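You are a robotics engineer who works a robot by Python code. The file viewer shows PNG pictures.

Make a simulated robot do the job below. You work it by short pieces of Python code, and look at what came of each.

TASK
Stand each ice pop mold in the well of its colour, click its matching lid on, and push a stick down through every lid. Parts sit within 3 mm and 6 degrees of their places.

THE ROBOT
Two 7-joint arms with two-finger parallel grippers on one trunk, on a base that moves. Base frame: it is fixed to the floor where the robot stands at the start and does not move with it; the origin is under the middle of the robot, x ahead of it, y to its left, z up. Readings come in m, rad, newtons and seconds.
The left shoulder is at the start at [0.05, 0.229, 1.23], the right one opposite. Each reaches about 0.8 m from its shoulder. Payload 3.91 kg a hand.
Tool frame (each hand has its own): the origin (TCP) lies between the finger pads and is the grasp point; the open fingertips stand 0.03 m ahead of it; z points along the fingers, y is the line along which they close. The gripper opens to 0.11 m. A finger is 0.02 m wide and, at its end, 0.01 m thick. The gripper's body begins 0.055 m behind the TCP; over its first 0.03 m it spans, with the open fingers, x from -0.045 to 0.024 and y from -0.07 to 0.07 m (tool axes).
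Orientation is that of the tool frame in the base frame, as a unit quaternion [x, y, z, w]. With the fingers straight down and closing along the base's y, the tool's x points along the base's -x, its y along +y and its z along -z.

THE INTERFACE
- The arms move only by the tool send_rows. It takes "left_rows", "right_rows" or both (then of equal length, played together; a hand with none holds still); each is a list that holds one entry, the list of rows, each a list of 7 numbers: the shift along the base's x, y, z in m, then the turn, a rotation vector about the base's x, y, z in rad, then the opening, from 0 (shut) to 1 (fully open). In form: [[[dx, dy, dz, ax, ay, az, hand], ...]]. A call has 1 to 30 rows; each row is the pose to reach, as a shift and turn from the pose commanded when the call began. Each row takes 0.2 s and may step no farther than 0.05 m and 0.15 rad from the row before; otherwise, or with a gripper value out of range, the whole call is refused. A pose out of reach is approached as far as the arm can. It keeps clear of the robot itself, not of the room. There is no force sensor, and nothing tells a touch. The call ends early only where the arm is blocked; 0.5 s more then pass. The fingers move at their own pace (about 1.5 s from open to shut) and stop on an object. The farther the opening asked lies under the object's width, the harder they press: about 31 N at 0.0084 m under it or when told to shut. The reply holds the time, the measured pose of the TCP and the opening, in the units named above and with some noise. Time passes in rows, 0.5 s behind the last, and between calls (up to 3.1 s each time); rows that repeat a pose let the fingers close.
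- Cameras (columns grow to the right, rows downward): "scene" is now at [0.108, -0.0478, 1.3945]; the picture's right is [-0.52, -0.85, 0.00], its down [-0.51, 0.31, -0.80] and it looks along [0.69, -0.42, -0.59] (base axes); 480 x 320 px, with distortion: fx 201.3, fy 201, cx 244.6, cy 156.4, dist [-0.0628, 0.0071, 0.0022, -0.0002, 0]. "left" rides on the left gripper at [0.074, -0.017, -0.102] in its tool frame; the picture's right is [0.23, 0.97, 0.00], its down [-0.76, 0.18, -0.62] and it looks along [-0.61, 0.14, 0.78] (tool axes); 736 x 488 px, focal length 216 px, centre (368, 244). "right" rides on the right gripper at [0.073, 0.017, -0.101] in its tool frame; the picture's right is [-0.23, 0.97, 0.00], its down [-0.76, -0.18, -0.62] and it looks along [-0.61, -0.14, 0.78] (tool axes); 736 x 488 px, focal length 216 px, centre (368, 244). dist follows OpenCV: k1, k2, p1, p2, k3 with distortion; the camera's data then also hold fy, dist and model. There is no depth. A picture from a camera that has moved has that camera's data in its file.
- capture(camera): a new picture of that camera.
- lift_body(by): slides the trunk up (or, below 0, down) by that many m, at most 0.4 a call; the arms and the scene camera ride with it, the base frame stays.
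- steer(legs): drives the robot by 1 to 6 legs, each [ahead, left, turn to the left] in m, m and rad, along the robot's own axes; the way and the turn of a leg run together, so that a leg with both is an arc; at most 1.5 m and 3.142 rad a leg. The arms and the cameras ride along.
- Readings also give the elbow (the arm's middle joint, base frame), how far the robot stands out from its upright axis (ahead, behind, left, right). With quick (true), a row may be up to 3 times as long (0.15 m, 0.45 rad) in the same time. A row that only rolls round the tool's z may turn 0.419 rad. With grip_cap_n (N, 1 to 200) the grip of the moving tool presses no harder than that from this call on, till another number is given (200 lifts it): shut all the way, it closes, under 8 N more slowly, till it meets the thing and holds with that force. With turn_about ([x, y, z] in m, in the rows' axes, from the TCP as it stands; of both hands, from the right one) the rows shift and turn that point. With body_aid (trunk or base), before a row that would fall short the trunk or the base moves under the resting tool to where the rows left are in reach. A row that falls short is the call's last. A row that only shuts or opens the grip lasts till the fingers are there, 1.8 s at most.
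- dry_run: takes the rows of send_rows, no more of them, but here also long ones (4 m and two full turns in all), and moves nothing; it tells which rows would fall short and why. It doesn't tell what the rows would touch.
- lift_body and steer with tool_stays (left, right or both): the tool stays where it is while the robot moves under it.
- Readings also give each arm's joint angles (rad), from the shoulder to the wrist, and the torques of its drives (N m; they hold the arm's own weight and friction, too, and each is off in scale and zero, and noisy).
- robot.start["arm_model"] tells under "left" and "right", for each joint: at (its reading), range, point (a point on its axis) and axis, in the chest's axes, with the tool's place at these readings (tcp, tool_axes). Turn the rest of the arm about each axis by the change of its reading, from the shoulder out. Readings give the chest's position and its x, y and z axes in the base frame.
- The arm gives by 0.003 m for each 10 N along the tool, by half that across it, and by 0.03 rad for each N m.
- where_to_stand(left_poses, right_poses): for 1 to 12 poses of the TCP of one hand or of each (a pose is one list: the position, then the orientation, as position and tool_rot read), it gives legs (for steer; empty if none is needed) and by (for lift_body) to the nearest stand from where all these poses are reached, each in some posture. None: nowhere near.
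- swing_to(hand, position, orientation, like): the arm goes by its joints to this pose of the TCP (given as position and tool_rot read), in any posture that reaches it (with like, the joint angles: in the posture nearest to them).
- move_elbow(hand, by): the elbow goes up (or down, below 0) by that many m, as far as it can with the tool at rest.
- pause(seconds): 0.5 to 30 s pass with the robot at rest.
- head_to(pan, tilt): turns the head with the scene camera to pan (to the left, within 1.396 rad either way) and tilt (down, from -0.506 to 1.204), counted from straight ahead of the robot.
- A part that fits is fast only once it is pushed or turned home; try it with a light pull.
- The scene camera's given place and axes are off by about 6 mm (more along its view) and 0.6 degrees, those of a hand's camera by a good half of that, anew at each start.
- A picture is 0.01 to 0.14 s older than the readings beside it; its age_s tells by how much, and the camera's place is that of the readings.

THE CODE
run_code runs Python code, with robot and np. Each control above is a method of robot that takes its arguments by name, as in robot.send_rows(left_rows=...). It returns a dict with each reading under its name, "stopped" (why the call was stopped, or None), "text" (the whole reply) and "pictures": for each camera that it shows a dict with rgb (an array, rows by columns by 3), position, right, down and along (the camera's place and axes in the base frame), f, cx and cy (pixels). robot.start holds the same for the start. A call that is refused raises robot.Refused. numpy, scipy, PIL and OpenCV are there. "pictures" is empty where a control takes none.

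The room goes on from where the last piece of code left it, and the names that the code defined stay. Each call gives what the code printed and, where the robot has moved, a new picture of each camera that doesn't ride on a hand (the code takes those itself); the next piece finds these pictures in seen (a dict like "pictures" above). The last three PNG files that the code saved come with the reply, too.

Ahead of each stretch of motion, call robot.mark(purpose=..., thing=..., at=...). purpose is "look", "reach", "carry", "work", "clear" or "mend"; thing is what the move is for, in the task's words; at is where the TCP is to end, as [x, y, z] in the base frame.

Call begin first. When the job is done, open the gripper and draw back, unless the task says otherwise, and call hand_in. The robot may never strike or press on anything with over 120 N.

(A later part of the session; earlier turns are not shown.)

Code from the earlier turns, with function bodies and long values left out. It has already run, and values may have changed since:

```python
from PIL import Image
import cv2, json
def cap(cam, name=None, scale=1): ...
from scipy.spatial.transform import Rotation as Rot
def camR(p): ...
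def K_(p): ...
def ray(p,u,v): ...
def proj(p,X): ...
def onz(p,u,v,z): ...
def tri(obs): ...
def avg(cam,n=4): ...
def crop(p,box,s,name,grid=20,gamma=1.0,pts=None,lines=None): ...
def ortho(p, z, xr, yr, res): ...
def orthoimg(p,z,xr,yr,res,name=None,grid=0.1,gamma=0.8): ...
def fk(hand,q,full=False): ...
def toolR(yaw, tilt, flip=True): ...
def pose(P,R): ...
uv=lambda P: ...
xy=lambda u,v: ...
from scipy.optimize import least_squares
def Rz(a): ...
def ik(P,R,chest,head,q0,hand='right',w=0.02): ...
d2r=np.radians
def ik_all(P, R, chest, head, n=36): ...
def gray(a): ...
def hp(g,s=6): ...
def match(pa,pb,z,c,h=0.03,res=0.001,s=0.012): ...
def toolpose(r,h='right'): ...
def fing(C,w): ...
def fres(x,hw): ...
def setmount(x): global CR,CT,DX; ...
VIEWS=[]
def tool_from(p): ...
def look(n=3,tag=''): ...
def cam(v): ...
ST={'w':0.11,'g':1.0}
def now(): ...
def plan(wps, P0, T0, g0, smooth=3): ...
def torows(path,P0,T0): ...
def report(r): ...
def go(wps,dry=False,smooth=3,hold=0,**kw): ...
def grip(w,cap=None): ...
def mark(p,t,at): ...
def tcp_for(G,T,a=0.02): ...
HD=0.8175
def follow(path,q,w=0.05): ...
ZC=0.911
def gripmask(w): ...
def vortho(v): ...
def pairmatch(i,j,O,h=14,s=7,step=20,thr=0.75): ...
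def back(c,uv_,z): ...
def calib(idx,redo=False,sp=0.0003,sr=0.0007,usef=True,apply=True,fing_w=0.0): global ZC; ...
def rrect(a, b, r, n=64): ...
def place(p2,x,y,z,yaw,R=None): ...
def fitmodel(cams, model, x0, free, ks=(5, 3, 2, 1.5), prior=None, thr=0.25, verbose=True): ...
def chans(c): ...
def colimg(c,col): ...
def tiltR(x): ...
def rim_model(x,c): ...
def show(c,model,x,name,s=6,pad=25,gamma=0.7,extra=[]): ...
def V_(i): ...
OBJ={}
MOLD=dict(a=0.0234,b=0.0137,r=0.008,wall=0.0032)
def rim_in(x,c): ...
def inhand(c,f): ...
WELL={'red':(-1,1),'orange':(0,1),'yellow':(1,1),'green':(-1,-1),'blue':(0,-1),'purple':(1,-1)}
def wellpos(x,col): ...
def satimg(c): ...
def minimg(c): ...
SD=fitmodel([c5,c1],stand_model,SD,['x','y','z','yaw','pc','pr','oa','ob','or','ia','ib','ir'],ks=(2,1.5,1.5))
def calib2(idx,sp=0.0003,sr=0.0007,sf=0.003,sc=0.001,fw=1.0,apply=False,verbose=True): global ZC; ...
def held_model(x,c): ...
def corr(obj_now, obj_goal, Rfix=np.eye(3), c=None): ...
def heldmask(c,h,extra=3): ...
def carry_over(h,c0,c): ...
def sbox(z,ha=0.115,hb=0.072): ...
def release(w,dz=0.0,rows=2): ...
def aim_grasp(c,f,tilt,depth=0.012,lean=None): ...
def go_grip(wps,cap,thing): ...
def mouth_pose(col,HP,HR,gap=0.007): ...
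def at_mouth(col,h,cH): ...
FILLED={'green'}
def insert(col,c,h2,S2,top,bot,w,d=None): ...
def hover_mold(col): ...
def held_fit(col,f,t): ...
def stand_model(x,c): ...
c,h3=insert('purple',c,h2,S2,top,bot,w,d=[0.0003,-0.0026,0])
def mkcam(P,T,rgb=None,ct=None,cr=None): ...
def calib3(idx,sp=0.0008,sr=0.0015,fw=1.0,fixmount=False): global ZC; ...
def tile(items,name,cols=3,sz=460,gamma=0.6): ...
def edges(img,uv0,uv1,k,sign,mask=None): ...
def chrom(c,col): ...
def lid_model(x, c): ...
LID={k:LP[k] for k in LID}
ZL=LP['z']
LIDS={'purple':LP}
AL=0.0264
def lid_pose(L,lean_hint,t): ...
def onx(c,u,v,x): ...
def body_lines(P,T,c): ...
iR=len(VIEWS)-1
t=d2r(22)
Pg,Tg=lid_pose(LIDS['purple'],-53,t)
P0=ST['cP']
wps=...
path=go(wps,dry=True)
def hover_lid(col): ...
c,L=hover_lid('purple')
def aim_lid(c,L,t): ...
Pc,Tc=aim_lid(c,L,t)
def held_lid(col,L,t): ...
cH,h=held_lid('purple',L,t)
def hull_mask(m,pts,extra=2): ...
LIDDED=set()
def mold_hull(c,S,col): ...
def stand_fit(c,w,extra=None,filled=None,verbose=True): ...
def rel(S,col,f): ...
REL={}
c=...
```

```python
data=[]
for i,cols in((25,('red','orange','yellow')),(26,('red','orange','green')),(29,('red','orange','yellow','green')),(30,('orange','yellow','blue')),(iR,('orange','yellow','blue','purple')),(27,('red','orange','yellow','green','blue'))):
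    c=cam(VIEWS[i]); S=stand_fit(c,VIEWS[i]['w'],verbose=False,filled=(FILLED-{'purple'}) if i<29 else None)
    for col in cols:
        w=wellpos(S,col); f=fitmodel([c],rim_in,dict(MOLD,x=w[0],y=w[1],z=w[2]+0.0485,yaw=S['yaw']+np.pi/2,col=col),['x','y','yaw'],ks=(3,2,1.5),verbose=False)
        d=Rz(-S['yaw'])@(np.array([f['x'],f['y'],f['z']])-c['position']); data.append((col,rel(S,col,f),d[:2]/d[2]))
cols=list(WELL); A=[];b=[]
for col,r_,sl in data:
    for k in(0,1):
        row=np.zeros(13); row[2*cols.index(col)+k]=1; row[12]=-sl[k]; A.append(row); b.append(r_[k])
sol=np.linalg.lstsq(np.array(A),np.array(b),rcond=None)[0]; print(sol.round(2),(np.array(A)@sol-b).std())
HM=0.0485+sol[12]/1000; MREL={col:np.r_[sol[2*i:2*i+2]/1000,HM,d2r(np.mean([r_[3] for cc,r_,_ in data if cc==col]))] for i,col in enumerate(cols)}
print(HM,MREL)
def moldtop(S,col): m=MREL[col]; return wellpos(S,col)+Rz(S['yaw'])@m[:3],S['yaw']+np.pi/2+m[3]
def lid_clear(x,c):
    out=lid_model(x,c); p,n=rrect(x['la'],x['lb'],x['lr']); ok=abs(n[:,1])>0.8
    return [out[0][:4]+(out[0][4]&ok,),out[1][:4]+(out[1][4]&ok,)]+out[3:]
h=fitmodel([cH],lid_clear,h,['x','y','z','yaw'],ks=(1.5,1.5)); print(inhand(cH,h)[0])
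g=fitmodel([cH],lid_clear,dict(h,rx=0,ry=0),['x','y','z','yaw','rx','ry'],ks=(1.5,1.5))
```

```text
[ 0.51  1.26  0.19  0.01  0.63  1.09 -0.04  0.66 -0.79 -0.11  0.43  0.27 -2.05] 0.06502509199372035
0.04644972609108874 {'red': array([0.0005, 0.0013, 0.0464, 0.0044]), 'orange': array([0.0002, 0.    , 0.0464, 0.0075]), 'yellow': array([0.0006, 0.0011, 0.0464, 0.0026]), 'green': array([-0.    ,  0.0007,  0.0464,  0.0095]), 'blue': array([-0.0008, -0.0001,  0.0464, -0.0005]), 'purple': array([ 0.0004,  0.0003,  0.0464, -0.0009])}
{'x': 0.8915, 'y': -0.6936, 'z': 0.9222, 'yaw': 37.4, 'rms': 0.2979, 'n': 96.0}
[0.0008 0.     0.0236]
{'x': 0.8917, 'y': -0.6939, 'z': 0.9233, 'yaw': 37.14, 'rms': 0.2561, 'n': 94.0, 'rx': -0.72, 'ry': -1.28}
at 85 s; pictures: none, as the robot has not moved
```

```python
def lid_hover_pose(col,HP,HR,gap=0.005):
    top,yw=moldtop(SD,col); T=Rz(yw)@HR.T
    if T[0,0]<0: T=Rz(np.pi)@T
    return top+[0,0,0.0138+gap]-T@HP,T
def lid_hull(c,h):
    p,n=rrect(0.0265,0.0165,0.009,40); R=tiltR(h); O=np.array([h['x'],h['y'],h['z']])
    return np.concatenate([proj(c,place(p,*(O+R@[0,0,dz]),h['yaw'],R)) for dz in(0,-0.008)])
def lid_over(col,h,cH,tag='over'):
    c=look(4,col+' lid '+tag); h1=carry_over(h,cH,c)
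    h2=fitmodel([c],lambda x,c:lid_model(x,c)[3:],h1,['x','y'],ks=(2,1.5))
    print('lid shift in hand mm',((inhand(c,h2)[0]-inhand(cH,h)[0])*1000).round(2))
    S=stand_fit(c,ST['w'],[lid_hull(c,h2)])
    top,yw=moldtop(S,col); O=np.array([h2['x'],h2['y'],h2['z']]); plug=O+tiltR(h2)@[0,0,-0.011]
    dy=(yw-h2['yaw']+np.pi/2)%np.pi-np.pi/2
    print('mold-lid mm',((top-plug)[:2]*1000).round(2),'plate top above rim %.2f'%((O-top)[2]*1000),'dyaw %.2f'%np.degrees(dy),'tilt',np.degrees([h2['rx'],h2['ry']]).round(2))
    p,n=rrect(0.024,0.014,0.008); ex=[]
    for k in WELL:
        tp,y_=moldtop(S,k); ex.append(place(p,*tp,y_))
    show(c,stand_model,S,'a.png',6,15,0.7,extra=ex+[m[0] for m in lid_model(h2,c)][2:])
    return c,h2,S,top,O,plug,dy
HP,HR=inhand(cH,h); Pw,Tw=lid_hover_pose('purple',HP,HR); P0=ST['cP']
wps=[(P0+[0,0,0.06],None),(np.r_[0.895,-0.655,1.065],toolR(d2r(-25),t)),(np.r_[Pw[:2],1.068],Tw),(Pw,Tw,None,0.4)]
path=go(wps,dry=True)
mark('carry','purple lid',Pw-[0,0,0.011])
go(wps)
c,h2,S,top,O,plug,dy=lid_over('purple',h,cH)
```

```text
13 rows: every row is in reach
t 87.6 stopped None P [ 0.914  -0.5682  1.046 ] w 0.0508 q [-0.57  1.94  0.11  1.25 -1.29  0.89  0.5 ] elbow [ 0.5857 -0.706   1.3144] v -0.594 chest [0.1244, -0.4484, 1.2297] tau [10.03, 11.02, 3.63, -1.97, -0.1, -0.5, -0.1]
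  err to cmd mm [ 0.5  0.9 -0.9] deg [-0.05 -0.01 -0.01]
   ["right joints allow a turn about the tool's z of: [3.316, -3.491]"]
{'x': 0.9234, 'y': -0.567, 'rms': 0.2886, 'n': 78.0}
lid shift in hand mm [-0.04  0.01 -0.02]
{'x': 0.9453, 'y': -0.4943, 'z': 0.9595, 'yaw': 8.12, 'rms': 0.1764, 'n': 206.0}
mold-lid mm [-0.03 -2.19] plate top above rim 18.42 dyaw 0.08 tilt [-0.05 -0.01]
at 88 s; pictures: scene, a.png
```

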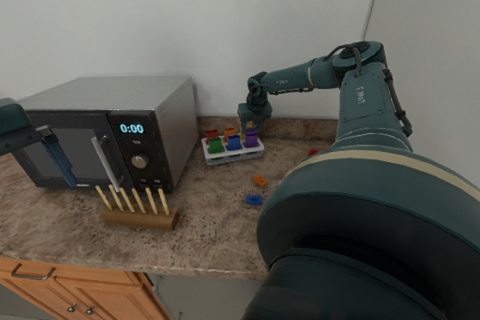

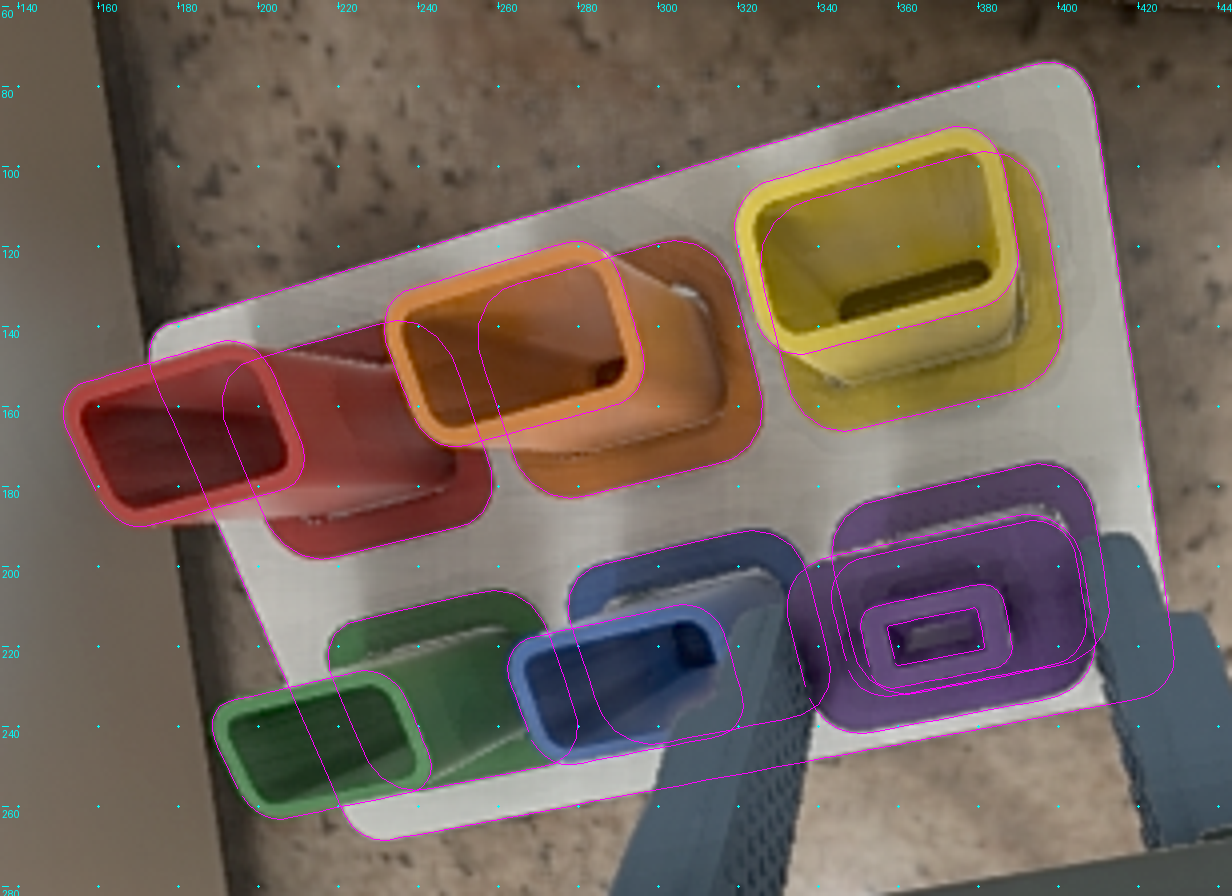

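```python
tau0=np.array(ST['r']['right_joint torques']); cO,hO=c,h2
P1,T1=corr(plug,np.r_[top[:2],plug[2]],Rz(dy),c); dz=(O-top)[2]-0.008; PS=P1-[0,0,dz]
go([(P1+[0,0,-0.002],T1,None,0.06),(PS-[0,0,0.003],T1,None,0.08)],smooth=2)
def force(tau0):
    q=ST['q']; P,T,pts,axs=fk('right',q,True); Rc=Rz(HD)
    J=np.array([Rc@np.cross(a,P-p) for p,a in zip(pts,axs)]); dt=np.array(ST['r']['right_joint torques'])-tau0
    return np.linalg.lstsq(J[:6],-dt[:6],rcond=None)[0]
def lid_state(col,h,cH,tag='press'):
    c=look(4,col+' lid '+tag); h1=carry_over(h,cH,c)
    h2=fitmodel([c],lid_clear,h1,['x','y','z','yaw'],ks=(3,2,1.5),verbose=False)
    h3=fitmodel([c],lid_clear,h2,['x','y','z','yaw','rx','ry'],ks=(1.5,1.5))
    print('lid shift in hand mm',((inhand(c,h2)[0]-inhand(cH,h)[0])*1000).round(2))
    S=stand_fit(c,ST['w'],[lid_hull(c,h2)]); top,yw=moldtop(S,col)
    print('lid-mold mm',((np.array([h2['x'],h2['y'],h2['z']])-top)*1000).round(2),'by hand',((np.array([h1['x'],h1['y'],h1['z']])-top)*1000).round(2))
    show(c,lid_model,h2,'a.png',8,45,0.6); return c,h2,S
print('force on hand',force(tau0).round(1))
c,h2,S=lid_state('purple',hO,cO)
```

```text
t 89.2 stopped None P [ 0.9139 -0.5695  1.0369] w 0.0508 q [-0.6   1.93  0.11  1.25 -1.29  0.86  0.5 ] elbow [ 0.5926 -0.708   1.3115] v -0.594 chest [0.1236, -0.4482, 1.2295] tau [5.84, 9.29, 2.43, -0.96, 0.25, -0.11, -0.15]
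  err to cmd mm [0.4 1.8 3.5] deg [ 0.01 -0.41 -0.05]
   ["right joints allow a turn about the tool's z of: [3.491, -3.491]"]
force on hand [-4.  -2.6 10. ]
{'x': 0.9238, 'y': -0.568, 'z': 1.0156, 'yaw': 97.64, 'rms': 0.2146, 'n': 94.0, 'rx': 1.63, 'ry': -2.08}
lid shift in hand mm [-0.45 -0.11  0.91]
{'x': 0.9449, 'y': -0.4926, 'z': 0.9602, 'yaw': 8.26, 'rms': 0.2051, 'n': 206.0}
lid-mold mm [ 0.22 -0.62  7.68] by hand [ 0.31 -0.71  8.69]
at 89 s; pictures: scene, a.png
```

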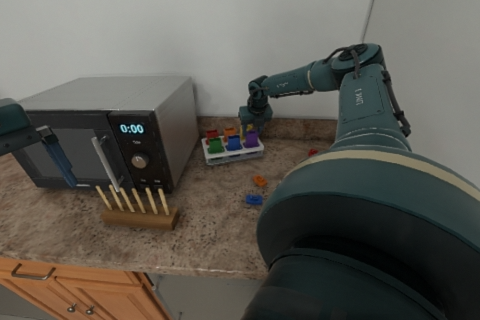

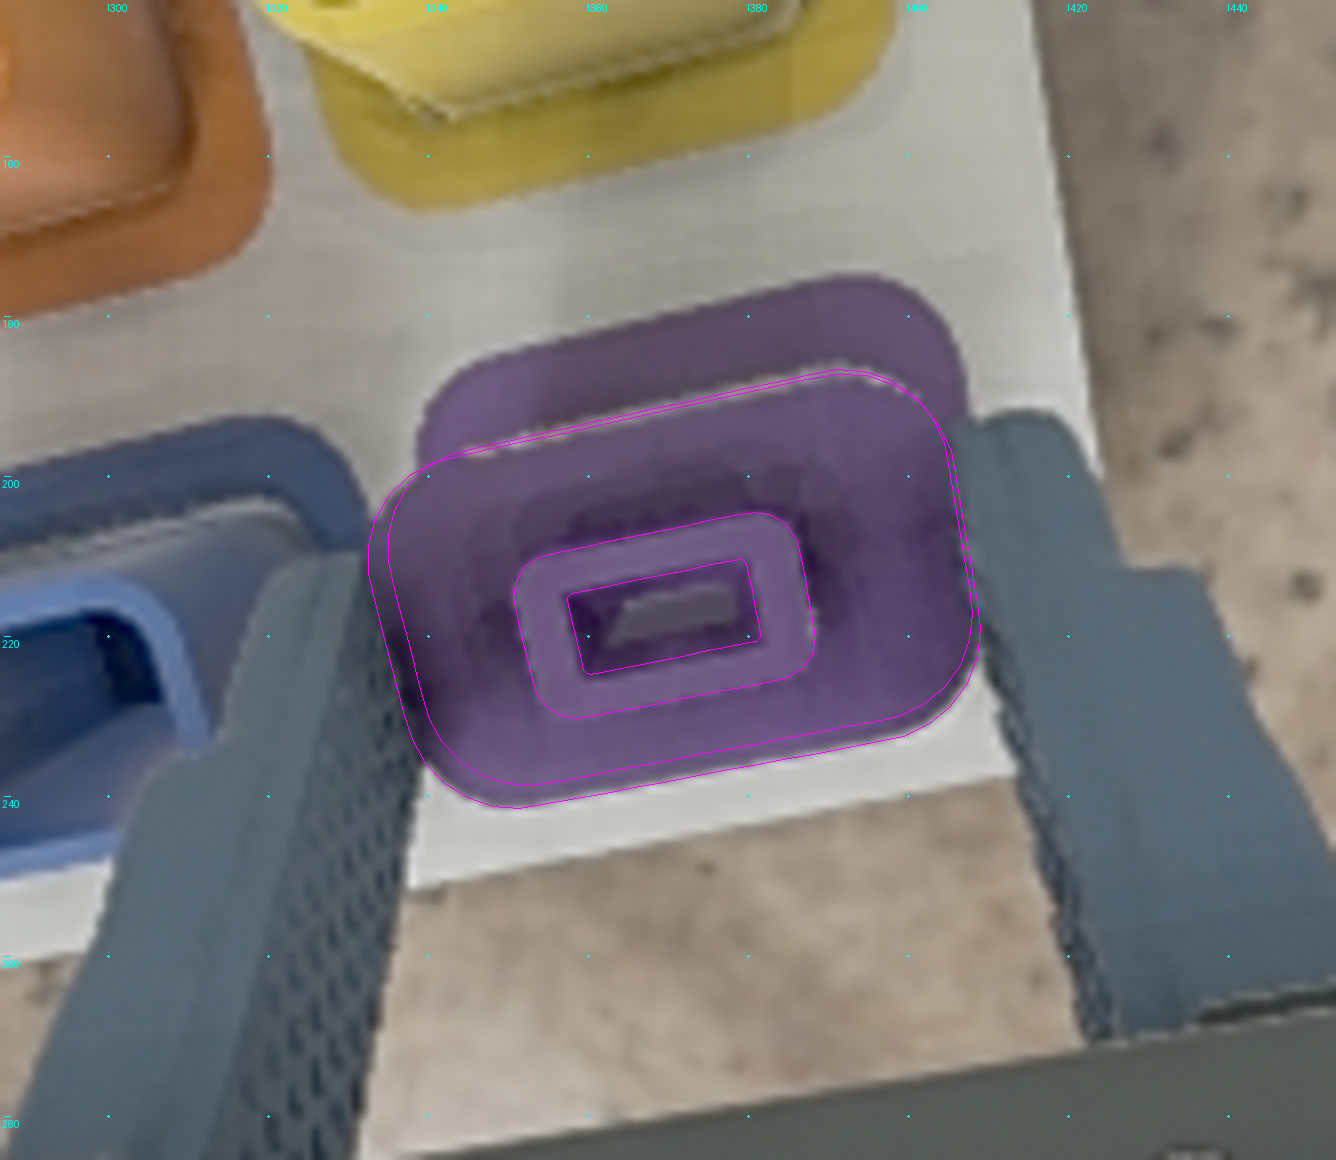

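```python
mark('work','purple lid',PS)
go([(PS-[0,0,0.0085],T1,None,0.06)],smooth=2)
print('force on hand',force(tau0).round(1))
c,h2,S=lid_state('purple',hO,cO)
```

```text
t 89.9 stopped None P [ 0.9135 -0.5692  1.0355] w 0.0508 q [-0.61  1.93  0.11  1.25 -1.29  0.85  0.5 ] elbow [ 0.5877 -0.7085  1.3086] v -0.596 chest [0.1224, -0.4475, 1.2295] tau [2.18, 6.58, 1.17, 0.16, 0.42, -0.07, -0.12]
  err to cmd mm [0.1 2.2 7.6] deg [-0.14 -0.61 -0.09]
   ["right joints allow a turn about the tool's z of: [3.491, -3.491]"]
force on hand [-9.2 -5.4 21. ]
{'x': 0.9235, 'y': -0.5677, 'z': 1.0143, 'yaw': 97.34, 'rms': 0.2137, 'n': 94.0, 'rx': 2.08, 'ry': -2.28}
lid shift in hand mm [-0.43 -0.12  0.91]
{'x': 0.9451, 'y': -0.4938, 'z': 0.9597, 'yaw': 8.23, 'rms': 0.2134, 'n': 203.0}
lid-mold mm [-0.15  0.83  6.87] by hand [-0.09  0.73  7.87]
at 90 s; pictures: scene, a.png
```

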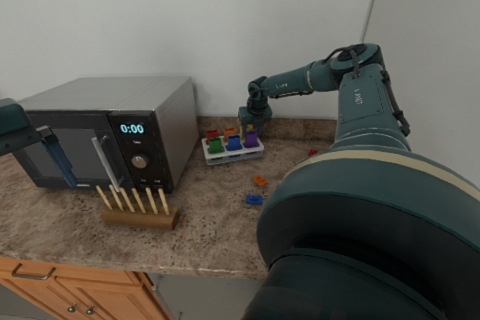

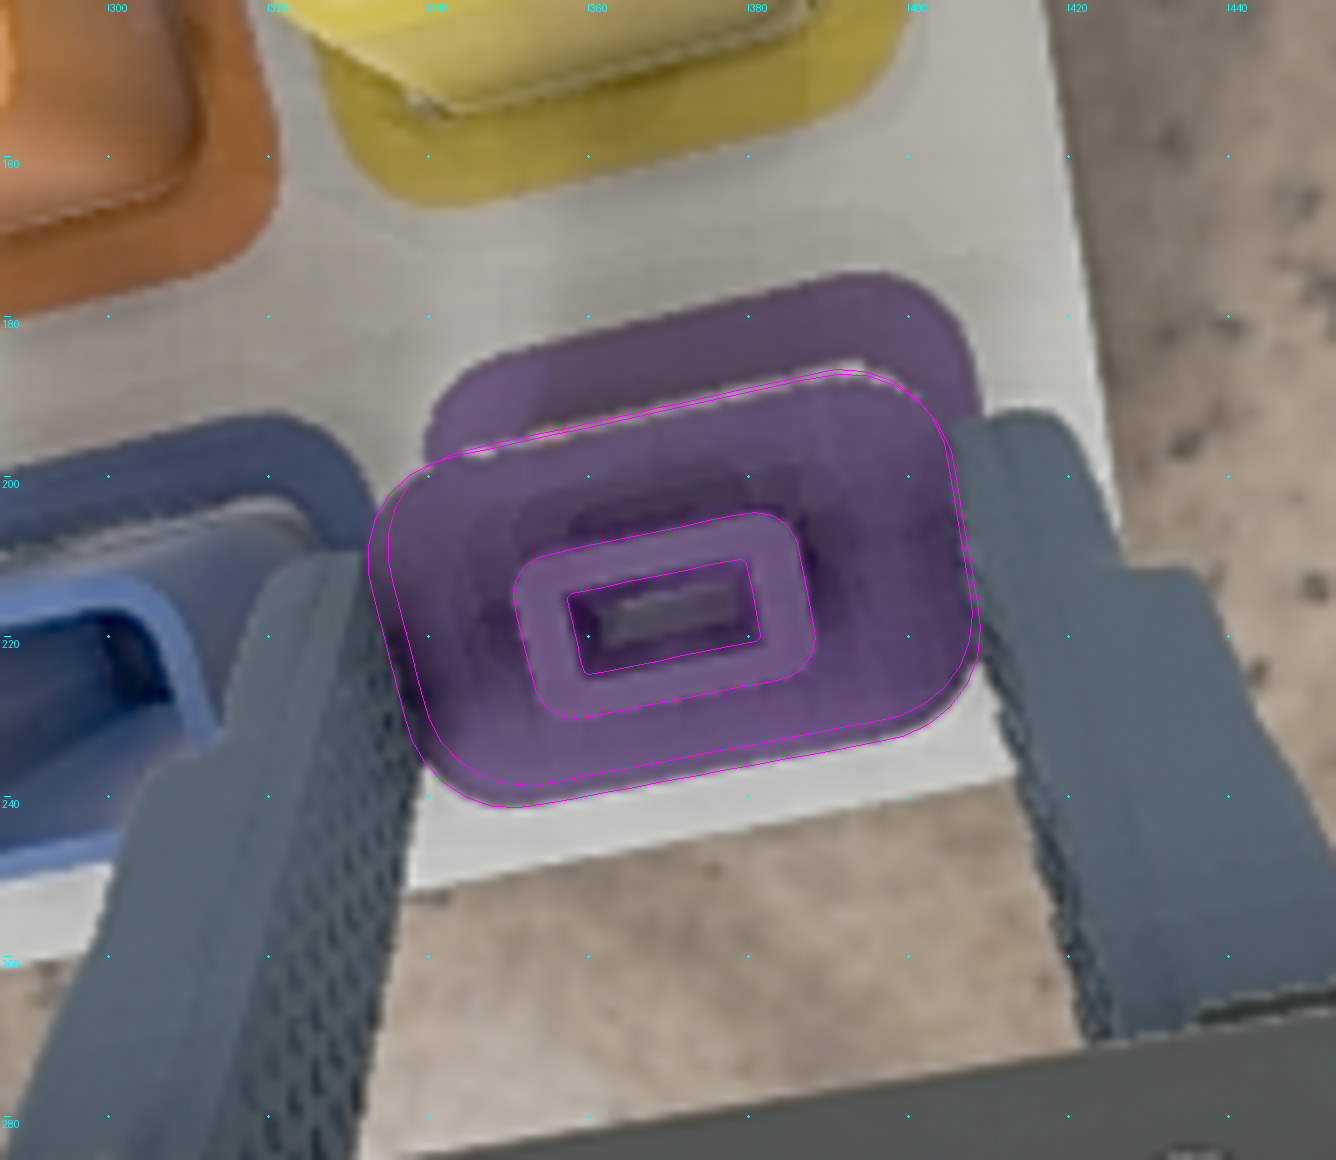

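```python
Sa=avg('scene',10)
mark('work','purple lid',PS+[0,0,0.01])
go([(PS+[0,0,0.010],T1,None,0.2)],smooth=2)
print('force on hand',force(tau0).round(1))
Sb=avg('scene',10)
def scene_pair(Ss,P,name,hw=22,s=14):
    im=Image.new('RGB',(len(Ss)*2*hw*s,2*hw*s)); u,v=proj(Ss[0],P)[0].astype(int)
    for k,S_ in enumerate(Ss):
        crop(S_,(u-hw,v-hw,u+hw,v+hw),s,'/tmp/t.jpg',10,0.7); im.paste(Image.open('/tmp/t.jpg'),(k*2*hw*s,0))
    im.save(name)
scene_pair([Sa,Sb],wellpos(SD,'purple'),'b.png')
c,h2,S=lid_state('purple',hO,cO,'pull')
```

```text
t 91.1 stopped None P [ 0.9128 -0.5705  1.0461] w 0.0508 q [-0.55  1.93  0.09  1.25 -1.29  0.89  0.49] elbow [ 0.587  -0.7115  1.3149] v -0.599 chest [0.1237, -0.4484, 1.2285] tau [8.6, 10.88, 3.65, -2.41, -0.1, -0.49, -0.1]
  err to cmd mm [-0.7  0.8 -0.3] deg [-0.23 -0.06 -0.12]
   ["right joints allow a turn about the tool's z of: [3.316, -3.491]"]
force on hand [-3.6 -0.8  3.2]
{'x': 0.9226, 'y': -0.5692, 'z': 1.025, 'yaw': 97.6, 'rms': 0.2427, 'n': 94.0, 'rx': 1.19, 'ry': -1.91}
lid shift in hand mm [-0.36 -0.09  0.8 ]
{'x': 0.9449, 'y': -0.494, 'z': 0.9595, 'yaw': 8.21, 'rms': 0.2415, 'n': 202.0}
lid-mold mm [-0.87 -0.38 17.74] by hand [-0.83 -0.46 18.62]
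at 91 s; pictures: scene, b.png, a.png
```

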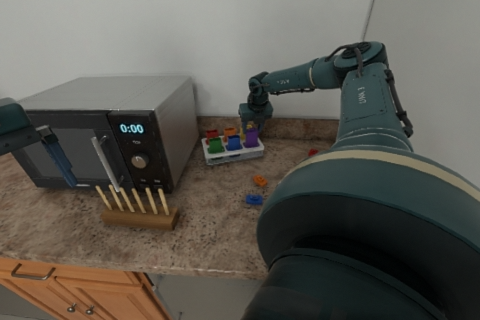

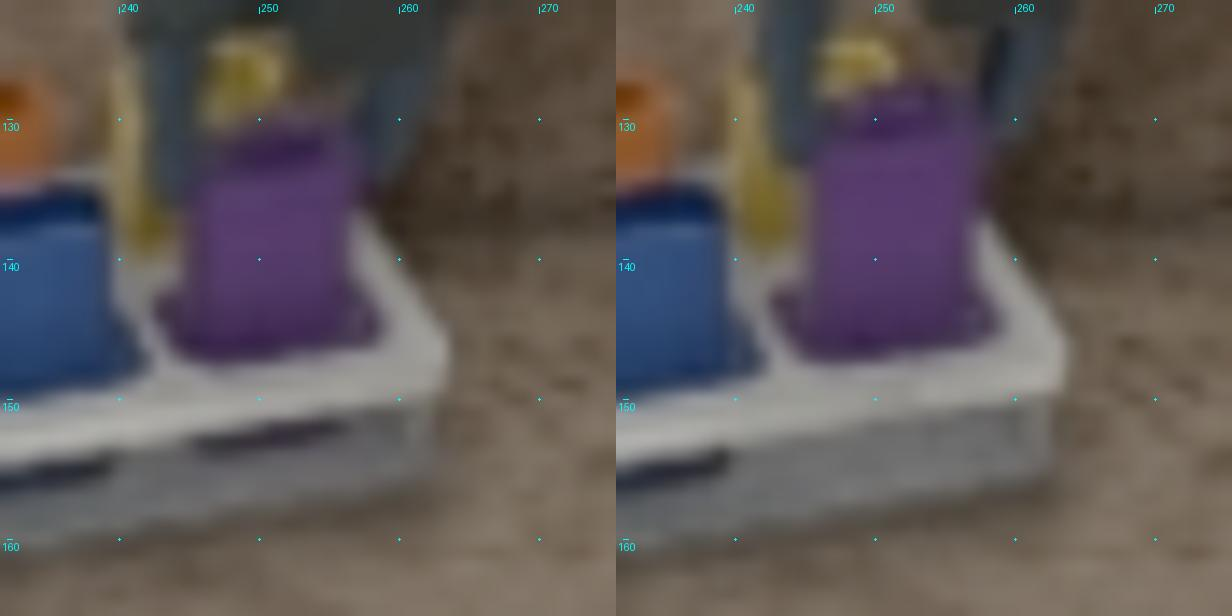

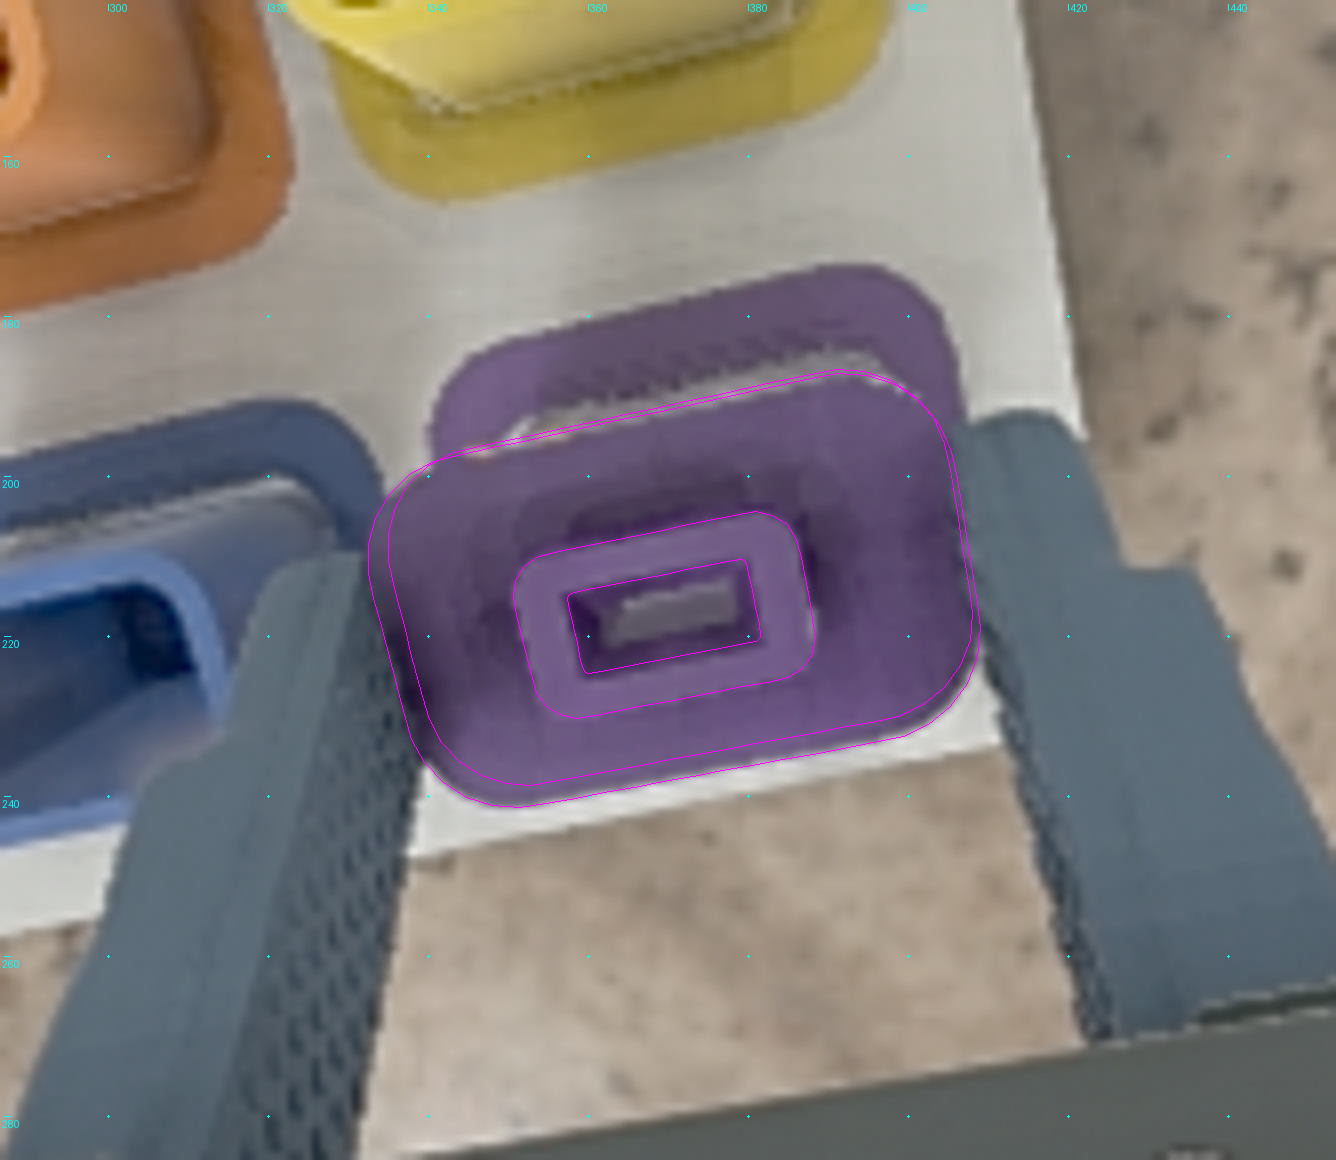

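```python
mark('carry','purple lid',PS)
go([(PS+[0.0005,0.0003,-0.0012],T1,None,0.15)],smooth=2)
mark('clear','purple lid',PS+[0,0,0.03])
release(0.059); LIDDED.add('purple')
def lid_done(col,h,cH):
    c=look(4,col+' lid released'); h1=carry_over(h,cH,c); h1.update(rx=0,ry=0)
    c['mask']=gripmask(ST['w']); h2=fitmodel([c],lid_clear,h1,['x','y','z','yaw'],ks=(3,2,1.5)); c.pop('mask')
    S=stand_fit(c,ST['w']); top,yw=moldtop(S,col); print('lid-well',rel(S,col,h2).round(2),'above rim %.2f'%((h2['z']-top[2])*1000))
    show(c,lid_model,h2,'a.png',6,70,0.6); return c,h2,S
c,h2,S=lid_done('purple',hO,cO)
t=d2r(25); Pg,Tg=lid_pose(LIDS['orange'],-63,t); P0=ST['cP']
wps=[(P0+[0,0,0.035],None,0.059,0.7),(np.r_[0.83,-0.57,1.06],toolR(d2r(-25),d2r(24)),0.066),(Pg+[0.005,0,0.065],Tg,0.07),(Pg+[0,0,0.035],Tg,0.07)]
path=go(wps,dry=True); q=follow(path[::2]+[path[-1],(Pg,Tg,0)],ST['q'])
```

```text
t 91.9 stopped None P [ 0.9139 -0.5695  1.0355] w 0.0508 q [-0.6   1.93  0.11  1.24 -1.28  0.86  0.49] elbow [ 0.5908 -0.7088  1.3099] v -0.595 chest [0.1236, -0.4483, 1.2286] tau [8.49, 11.11, 3.66, -2.42, -0.03, -0.4, -0.14]
  err to cmd mm [-0.   1.5  0.3] deg [-0.07  0.05 -0.12]
   ["right joints allow a turn about the tool's z of: [3.491, -3.491]"]
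t 92.4 stopped None P [ 0.9144 -0.5697  1.0349] w 0.059 q [-0.6   1.93  0.11  1.24 -1.28  0.86  0.49] elbow [ 0.5908 -0.7088  1.3099] v -0.595 chest [0.1237, -0.4483, 1.2285] tau [9.47, 10.34, 3.64, -2.13, -0.12, -0.43, -0.09]
  err to cmd mm [ 0.5  1.4 -0.3] deg [-0.1  -0.05 -0.13]
   ["right joints allow a turn about the tool's z of: [3.491, -3.491]"]
{'x': 0.924, 'y': -0.5684, 'z': 1.0136, 'yaw': 97.9, 'rms': 0.4082, 'n': 93.0}
{'x': 0.9455, 'y': -0.4935, 'z': 0.96, 'yaw': 8.19, 'rms': 0.234, 'n': 208.0}
lid-well [ 0.71  0.3  53.6  -0.29] above rim 7.15
13 rows: every row is in reach
[ 0.914 -0.571  1.043] [-0.57  1.93  0.1   1.24 -1.28  0.88  0.48] 0.0000 [ 0.59 -0.71  1.31] v -0.60
[ 0.898 -0.571  1.068] [-0.4   1.97 -0.03  1.35 -1.34  0.92  0.68] 0.0001 [ 0.58 -0.72  1.33] v -0.61
[ 0.861 -0.57   1.064] [-0.28  2.07 -0.21  1.55 -1.44  0.9   1.14] 0.0001 [ 0.57 -0.71  1.36] v -0.60
[ 0.824 -0.569  1.055] [-0.28  2.16 -0.28  1.7  -1.5   0.92  1.56] 0.0001 [ 0.56 -0.7   1.38] v -0.59
[ 0.788 -0.566  1.033] [-0.36  2.21 -0.26  1.8  -1.52  0.95  1.94] 0.0000 [ 0.56 -0.68  1.39] v -0.57
[ 0.754 -0.562  1.006] [-0.47  2.24 -0.22  1.87 -1.51  0.98  2.27] 0.0000 [ 0.57 -0.66  1.39] v -0.55
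[ 0.742 -0.561  0.977] [-0.57  2.23 -0.18  1.88 -1.55  0.95  2.4 ] 0.0000 [ 0.59 -0.65  1.38] v -0.54
[ 0.742 -0.561  0.977] [-0.57  2.23 -0.18  1.88 -1.55  0.95  2.4 ] 0.0000 [ 0.59 -0.65  1.38] v -0.54
[ 0.742 -0.561  0.942] [-0.72  2.22 -0.13  1.84 -1.61  0.9   2.46] 0.0000 [ 0.6  -0.64  1.36] v -0.52
at 92 s; pictures: scene, a.png
```

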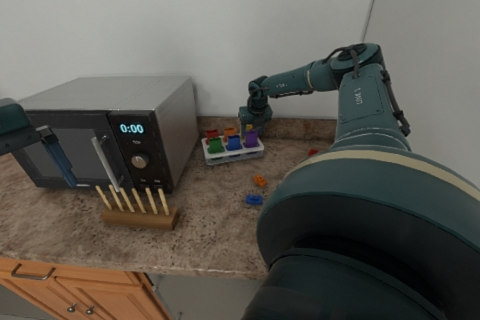

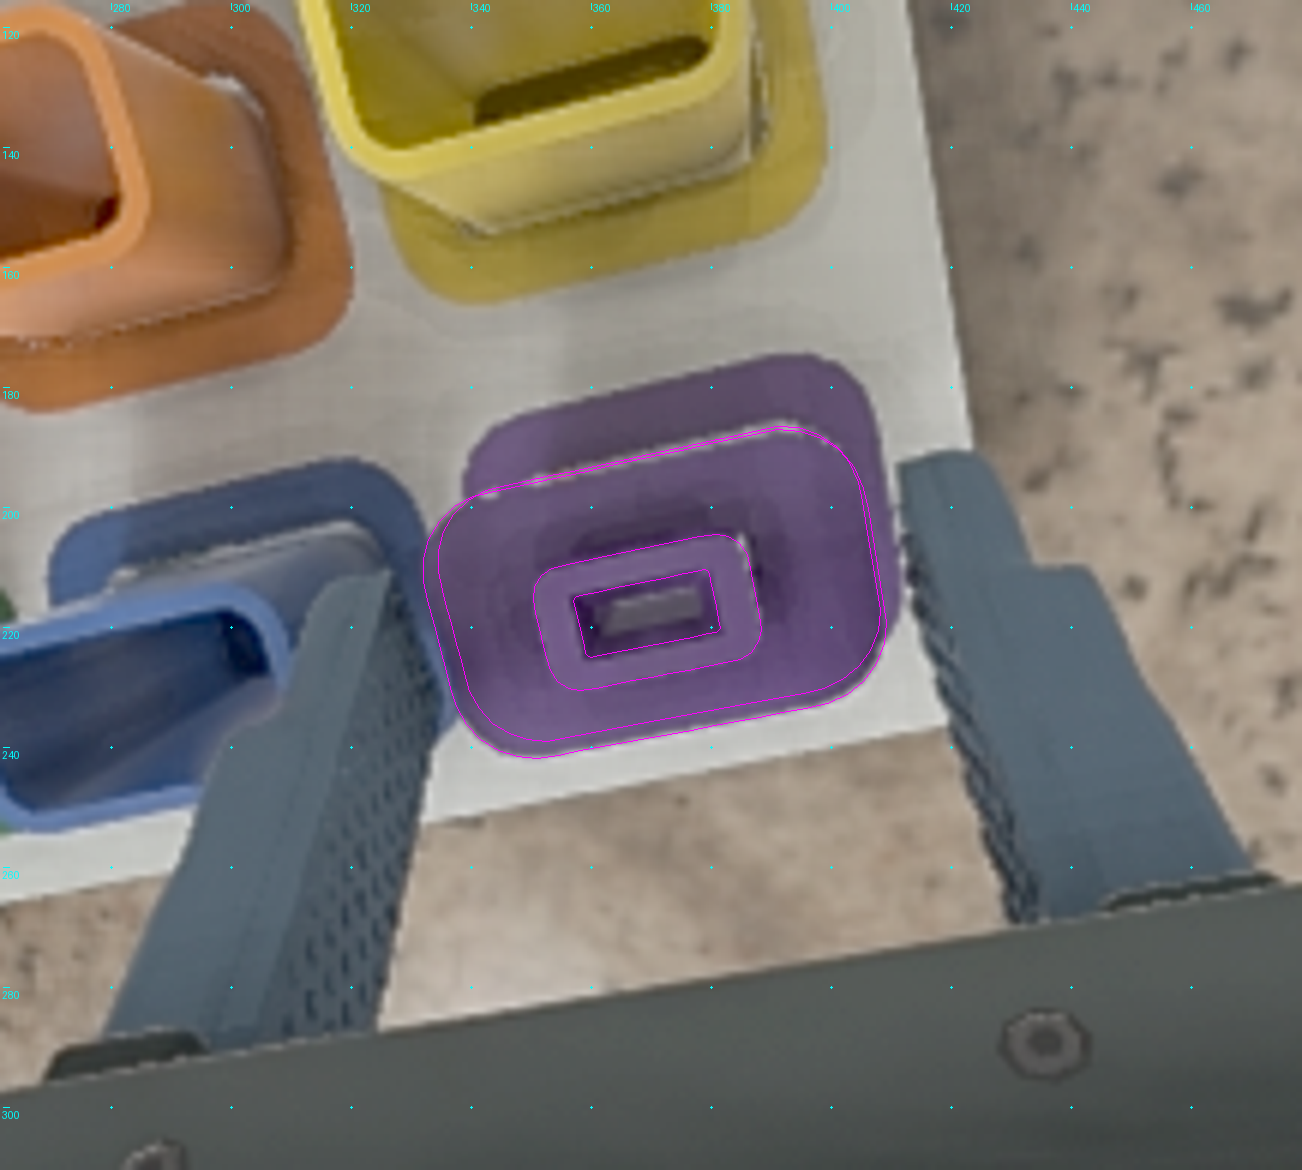

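```python
mark('reach','orange lid',Pg)
go(wps)
c,L=hover_lid('orange')
Pc,Tc=aim_lid(c,L,t); print(Pc-ST['cP'],Pc-Pg)
assert np.linalg.norm(Pc-Pg)<0.006 and L['rms']<0.35
Pc=Pc-[0,0,0.0007]
go_grip([(Pc+[0,0,0.015],Tc,0.066,0.5),(Pc,Tc,0.064,0.35)],200,'orange lid')
cH,h=held_lid('orange',L,t)
h=fitmodel([cH],lid_clear,h,['x','y','z','yaw'],ks=(1.5,1.5)); print(inhand(cH,h)[0])
```

```text
t 95.5 stopped None P [ 0.7423 -0.5614  0.9782] w 0.0685 q [-0.55  2.15 -0.14  1.88 -1.61  1.04  2.4 ] elbow [ 0.5886 -0.6697  1.3612] v -0.557 chest [0.1236, -0.4484, 1.2285] tau [9.32, 7.83, 2.07, -1.29, -0.21, 0.12, -0.09]
  err to cmd mm [-0.1  0.   1. ] deg [0.01 0.04 0.07]
   ["right joints allow a turn about the tool's z of: [0.524, -5.411]"]
{'x': 0.7478, 'y': -0.5707, 'yaw': 29.87, 'rms': 0.3467, 'n': 131.0}
{'x': 0.7478, 'y': -0.5708, 'z': 0.9234, 'yaw': 29.83, 'rms': 0.3814, 'n': 131.0}
[ 0.0002  0.0004 -0.0349] [0.0002 0.0004 0.0001]
Traceback (most recent call last):
  File "code66", line 6, in <module>
    assert np.linalg.norm(Pc-Pg)<0.006 and L['rms']<0.35
           ^^^^^^^^^^^^^^^^^^^^^^^^^^^^^^^^^^^^^^^^^^^^^
AssertionError
at 95 s; pictures: scene, a.png
```

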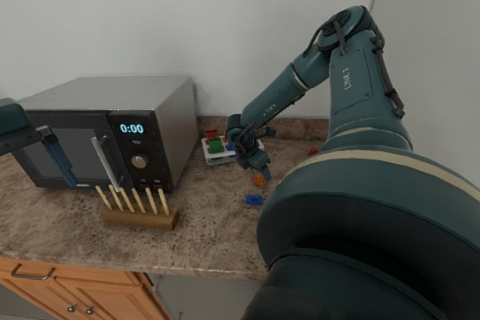

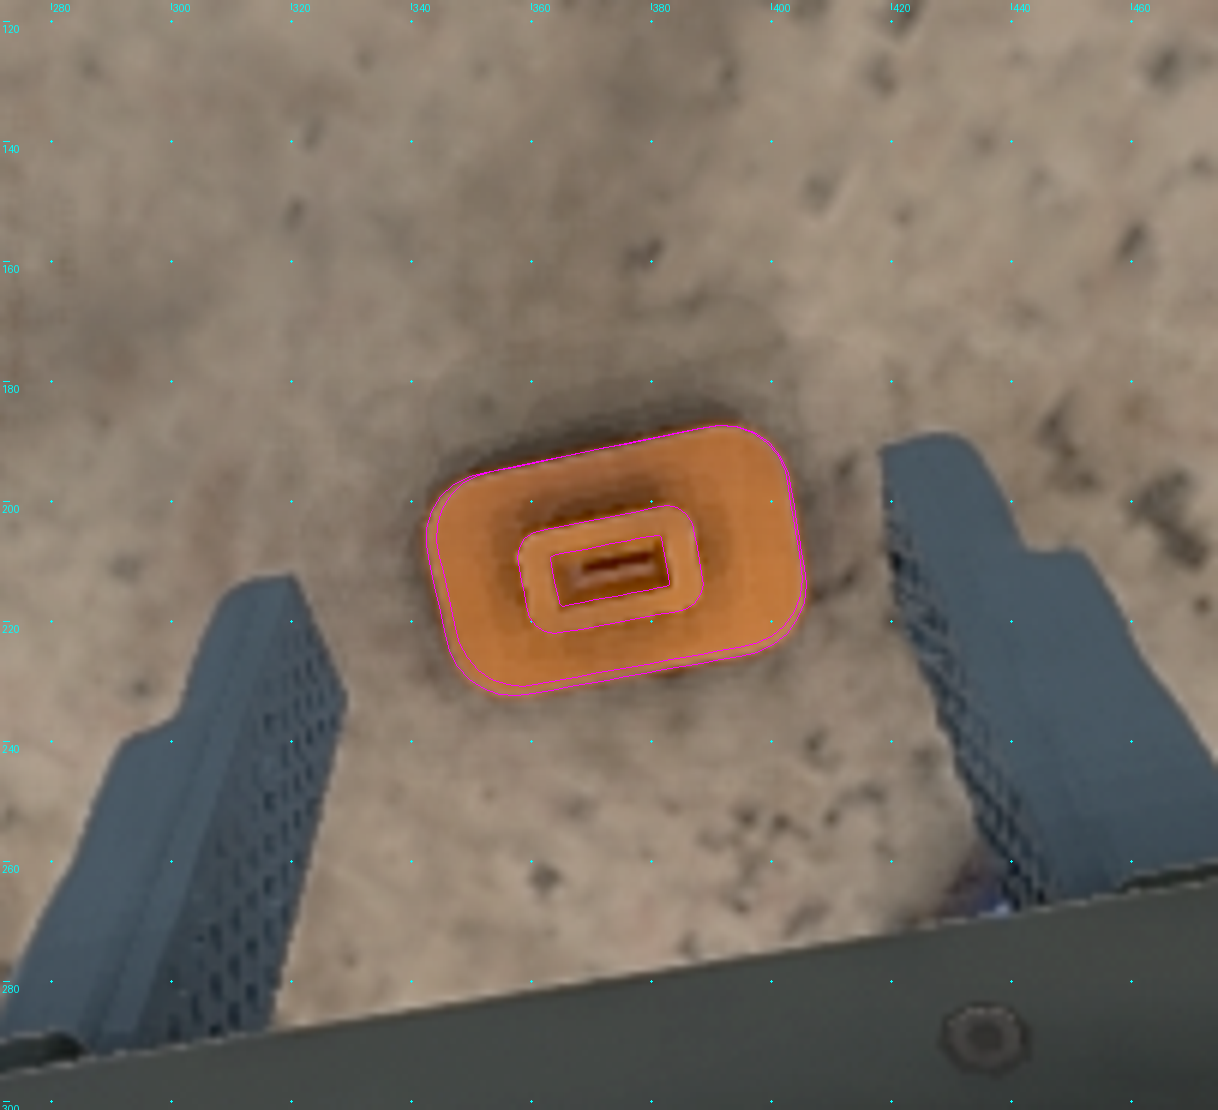

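```python
Pc,Tc=aim_lid(c,dict(L,yaw=d2r(30.3)),t); Pc=Pc-[0,0,0.0007]
go_grip([(Pc+[0,0,0.015],Tc,0.066,0.5),(Pc,Tc,0.064,0.35)],200,'orange lid')
cH,h=held_lid('orange',L,t)
def held_refine(cH,h):
    # the plate's ends lie flat on the pads, so its yaw is that of the closing line
    yw=np.arctan2(cH['T'][1,1],cH['T'][0,1]); d=(yw-h['yaw']+np.pi/2)%np.pi-np.pi/2; print('yaw vs pads %.2f'%np.degrees(d))
    h=fitmodel([cH],lid_clear,dict(h,yaw=h['yaw']+0.7*d),['x','y','z'],ks=(1.5,1.5)); print(inhand(cH,h)[0]); return h
h=held_refine(cH,h); HP,HR=inhand(cH,h)
assert 0.049<ST['w']<0.053
CMDOFF=np.array([0.0,-0.0015,0.0])
Pw,Tw=lid_hover_pose('orange',HP,HR); Pw=Pw+CMDOFF; P0=ST['cP']
wps=[(P0+[0,0,0.04],None),(np.r_[0.83,-0.535,1.075],toolR(d2r(-15),t)),(np.r_[Pw[:2],1.075],Tw),(Pw,Tw,None,0.4)]
path=go(wps,dry=True); q=follow(path[::2]+[path[-1]],ST['q'])
```

```text
t 97.6 stopped None P [ 0.7435 -0.5612  0.942 ] w 0.0507 q [-0.7   2.13 -0.06  1.84 -1.66  0.99  2.46] elbow [ 0.6002 -0.657   1.3438] v -0.543 chest [0.1237, -0.4483, 1.2284] tau [9.25, 7.52, 2.28, -1.12, -0.14, 0.19, -0.1]
  err to cmd mm [ 1.  -0.1  0.4] deg [-0.14  0.05 -0.16]
   ["right joints allow a turn about the tool's z of: [0.524, -5.411]"]
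{'x': 0.7492, 'y': -0.5711, 'yaw': 30.07, 'rms': 0.4211, 'n': 140.0}
{'x': 0.7492, 'y': -0.5712, 'z': 0.9228, 'yaw': 30.14, 'rms': 0.3894, 'n': 139.0}
in hand [0.0023 0.0001 0.0222] nominal [0.0017 0.0003 0.0228]
yaw vs pads -0.07
{'x': 0.7492, 'y': -0.5714, 'z': 0.9241, 'rms': 0.3372, 'n': 111.0}
[0.003  0.0002 0.0211]
14 rows: every row is in reach
[ 0.743 -0.561  0.953] [-0.66  2.14 -0.09  1.85 -1.65  1.01  2.44] 0.0000 [ 0.6  -0.66  1.35] v -0.55
[ 0.758 -0.556  0.999] [-0.48  2.16 -0.16  1.87 -1.61  1.03  2.23] 0.0000 [ 0.58 -0.68  1.37] v -0.57
[ 0.788 -0.548  1.03 ] [-0.38  2.15 -0.18  1.82 -1.61  0.99  1.91] 0.0000 [ 0.57 -0.69  1.38] v -0.58
[ 0.818 -0.539  1.061] [-0.29  2.12 -0.17  1.75 -1.57  0.96  1.54] 0.0000 [ 0.56 -0.7   1.38] v -0.59
[ 0.877 -0.52   1.075] [-0.47  2.09  0.02  1.49 -1.45  0.91  1.09] 0.0001 [ 0.58 -0.69  1.36] v -0.58
[ 0.951 -0.496  1.071] [-0.89  2.14  0.34  1.04 -1.16  0.87  0.55] 0.0003 [ 0.61 -0.64  1.32] v -0.52
[ 0.966 -0.491  1.048] [-1.05  2.16  0.43  0.91 -1.07  0.84  0.42] 0.0001 [ 0.62 -0.62  1.3 ] v -0.50
[ 0.966 -0.491  1.043] [-1.06  2.16  0.43  0.91 -1.07  0.83  0.42] 0.0000 [ 0.62 -0.62  1.3 ] v -0.50
at 98 s; pictures: scene, a.png
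```

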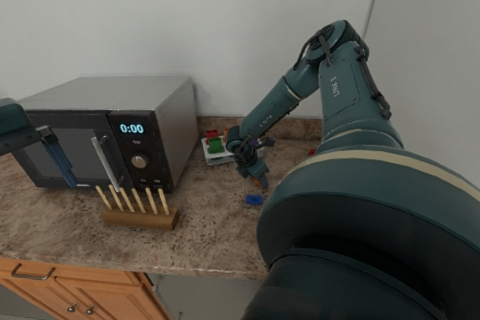

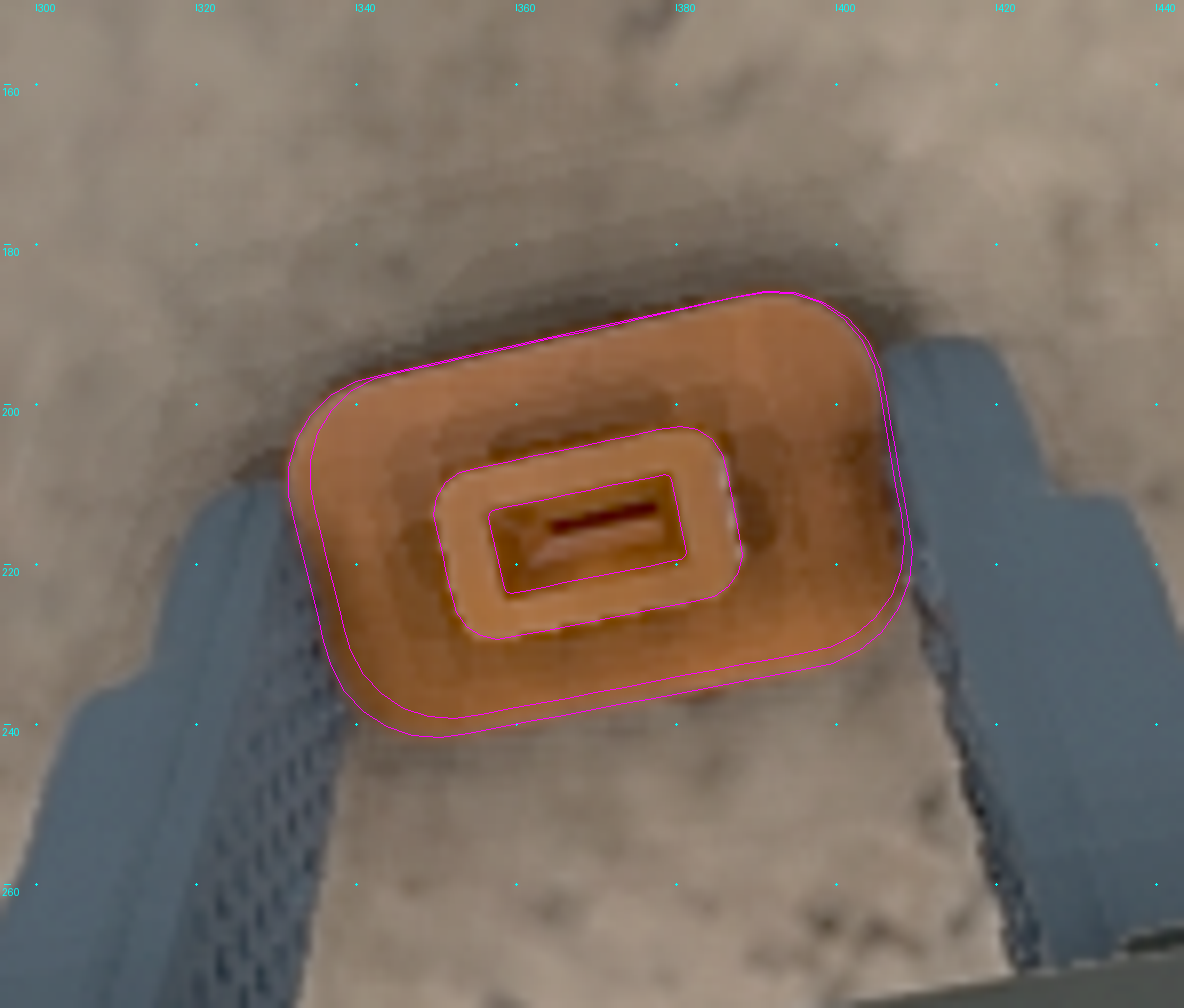

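```python
REF=[1,2,3,5,9,14,15,19,20,23,24,25,26,27,30]; ORT={}
def register(i,verbose=True):
    v=VIEWS[i]; v.setdefault('P0',v['P']); v.setdefault('T0',v['T']); O={i:vortho(v)}; M={}
    for j in REF:
        if j not in ORT: ORT[j]=vortho(VIEWS[j])
        O[j]=ORT[j]; m=pairmatch(j,i,O,step=12)
        if len(m)>=3: M[j]=(back(cam(VIEWS[j]),m[:,:2],ZC),m[:,2:])
    if not M: print('no match'); return cam(v)
    W=np.concatenate([m[0] for m in M.values()]); u=np.concatenate([m[1] for m in M.values()])
    def res(e):
        c=mkcam(v['P0']+e[:3],Rot.from_rotvec(e[3:]).as_matrix()@v['T0']); return np.r_[(back(c,u,ZC)-W)[:,:2].ravel()/0.0002*min(1,np.sqrt(60/len(u))),e[:3]/0.001,e[3:]/0.002]
    s=least_squares(res,np.zeros(6),x_scale=0.001,loss='soft_l1',f_scale=1.5)
    v['P']=v['P0']+s.x[:3]; v['T']=Rot.from_rotvec(s.x[3:]).as_matrix()@v['T0']
    if verbose: print('register',len(u),(s.x*1000).round(2),'mad',np.median(abs(s.fun[:-6])).round(2))
    return cam(v)
def held_refine(h):
    cH=register(len(VIEWS)-1)
    yw=np.arctan2(cH['T'][1,1],cH['T'][0,1]); d=(yw-h['yaw']+np.pi/2)%np.pi-np.pi/2
    h=fitmodel([cH],lambda x,c:lid_model(x,c)[3:],dict(h,yaw=h['yaw']+0.7*d,z=0.9223),['x','y'],ks=(3,2,1.5)); print('in hand',inhand(cH,h)[0]); return cH,h
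cH,h=held_refine(h); HP,HR=inhand(cH,h)
Pw,Tw=lid_hover_pose('orange',HP,HR); Pw=Pw+CMDOFF
wps=[(P0+[0,0,0.04],None),(np.r_[0.83,-0.535,1.075],toolR(d2r(-15),t)),(np.r_[Pw[:2],1.075],Tw),(Pw,Tw,None,0.4)]
mark('carry','orange lid',Pw-[0,0,0.011])
go(wps)
c,h2,S,top,O,plug,dy=lid_over('orange',h,cH)
```

```text
register 473 [-0.18  0.04  0.65 -0.41  0.35 -0.01] mad 0.07
{'x': 0.749, 'y': -0.571, 'rms': 0.4364, 'n': 80.0}
in hand [ 0.0016 -0.0001  0.0232]
t 100.7 stopped None P [ 0.9672 -0.489   1.0453] w 0.0507 q [-1.06  2.17  0.44  0.91 -1.08  0.84  0.43] elbow [ 0.6229 -0.6198  1.304 ] v -0.502 chest [0.1237, -0.4484, 1.2284] tau [14.1, 6.13, 2.61, -3.31, -0.08, -0.54, -0.05]
  err to cmd mm [ 0.8  2.5 -0.3] deg [-0.18  0.02 -0.18]
   ["right joints allow a turn about the tool's z of: [3.142, -3.491]"]
{'x': 0.9784, 'y': -0.4875, 'rms': 0.4013, 'n': 80.0}
lid shift in hand mm [-0.06  0.02 -0.03]
{'x': 0.9464, 'y': -0.4922, 'z': 0.9596, 'yaw': 8.17, 'rms': 0.1847, 'n': 135.0}
mold-lid mm [0.63 0.03] plate top above rim 18.88 dyaw 0.30 tilt [-0.18  0.02]
at 101 s; pictures: scene, a.png
```

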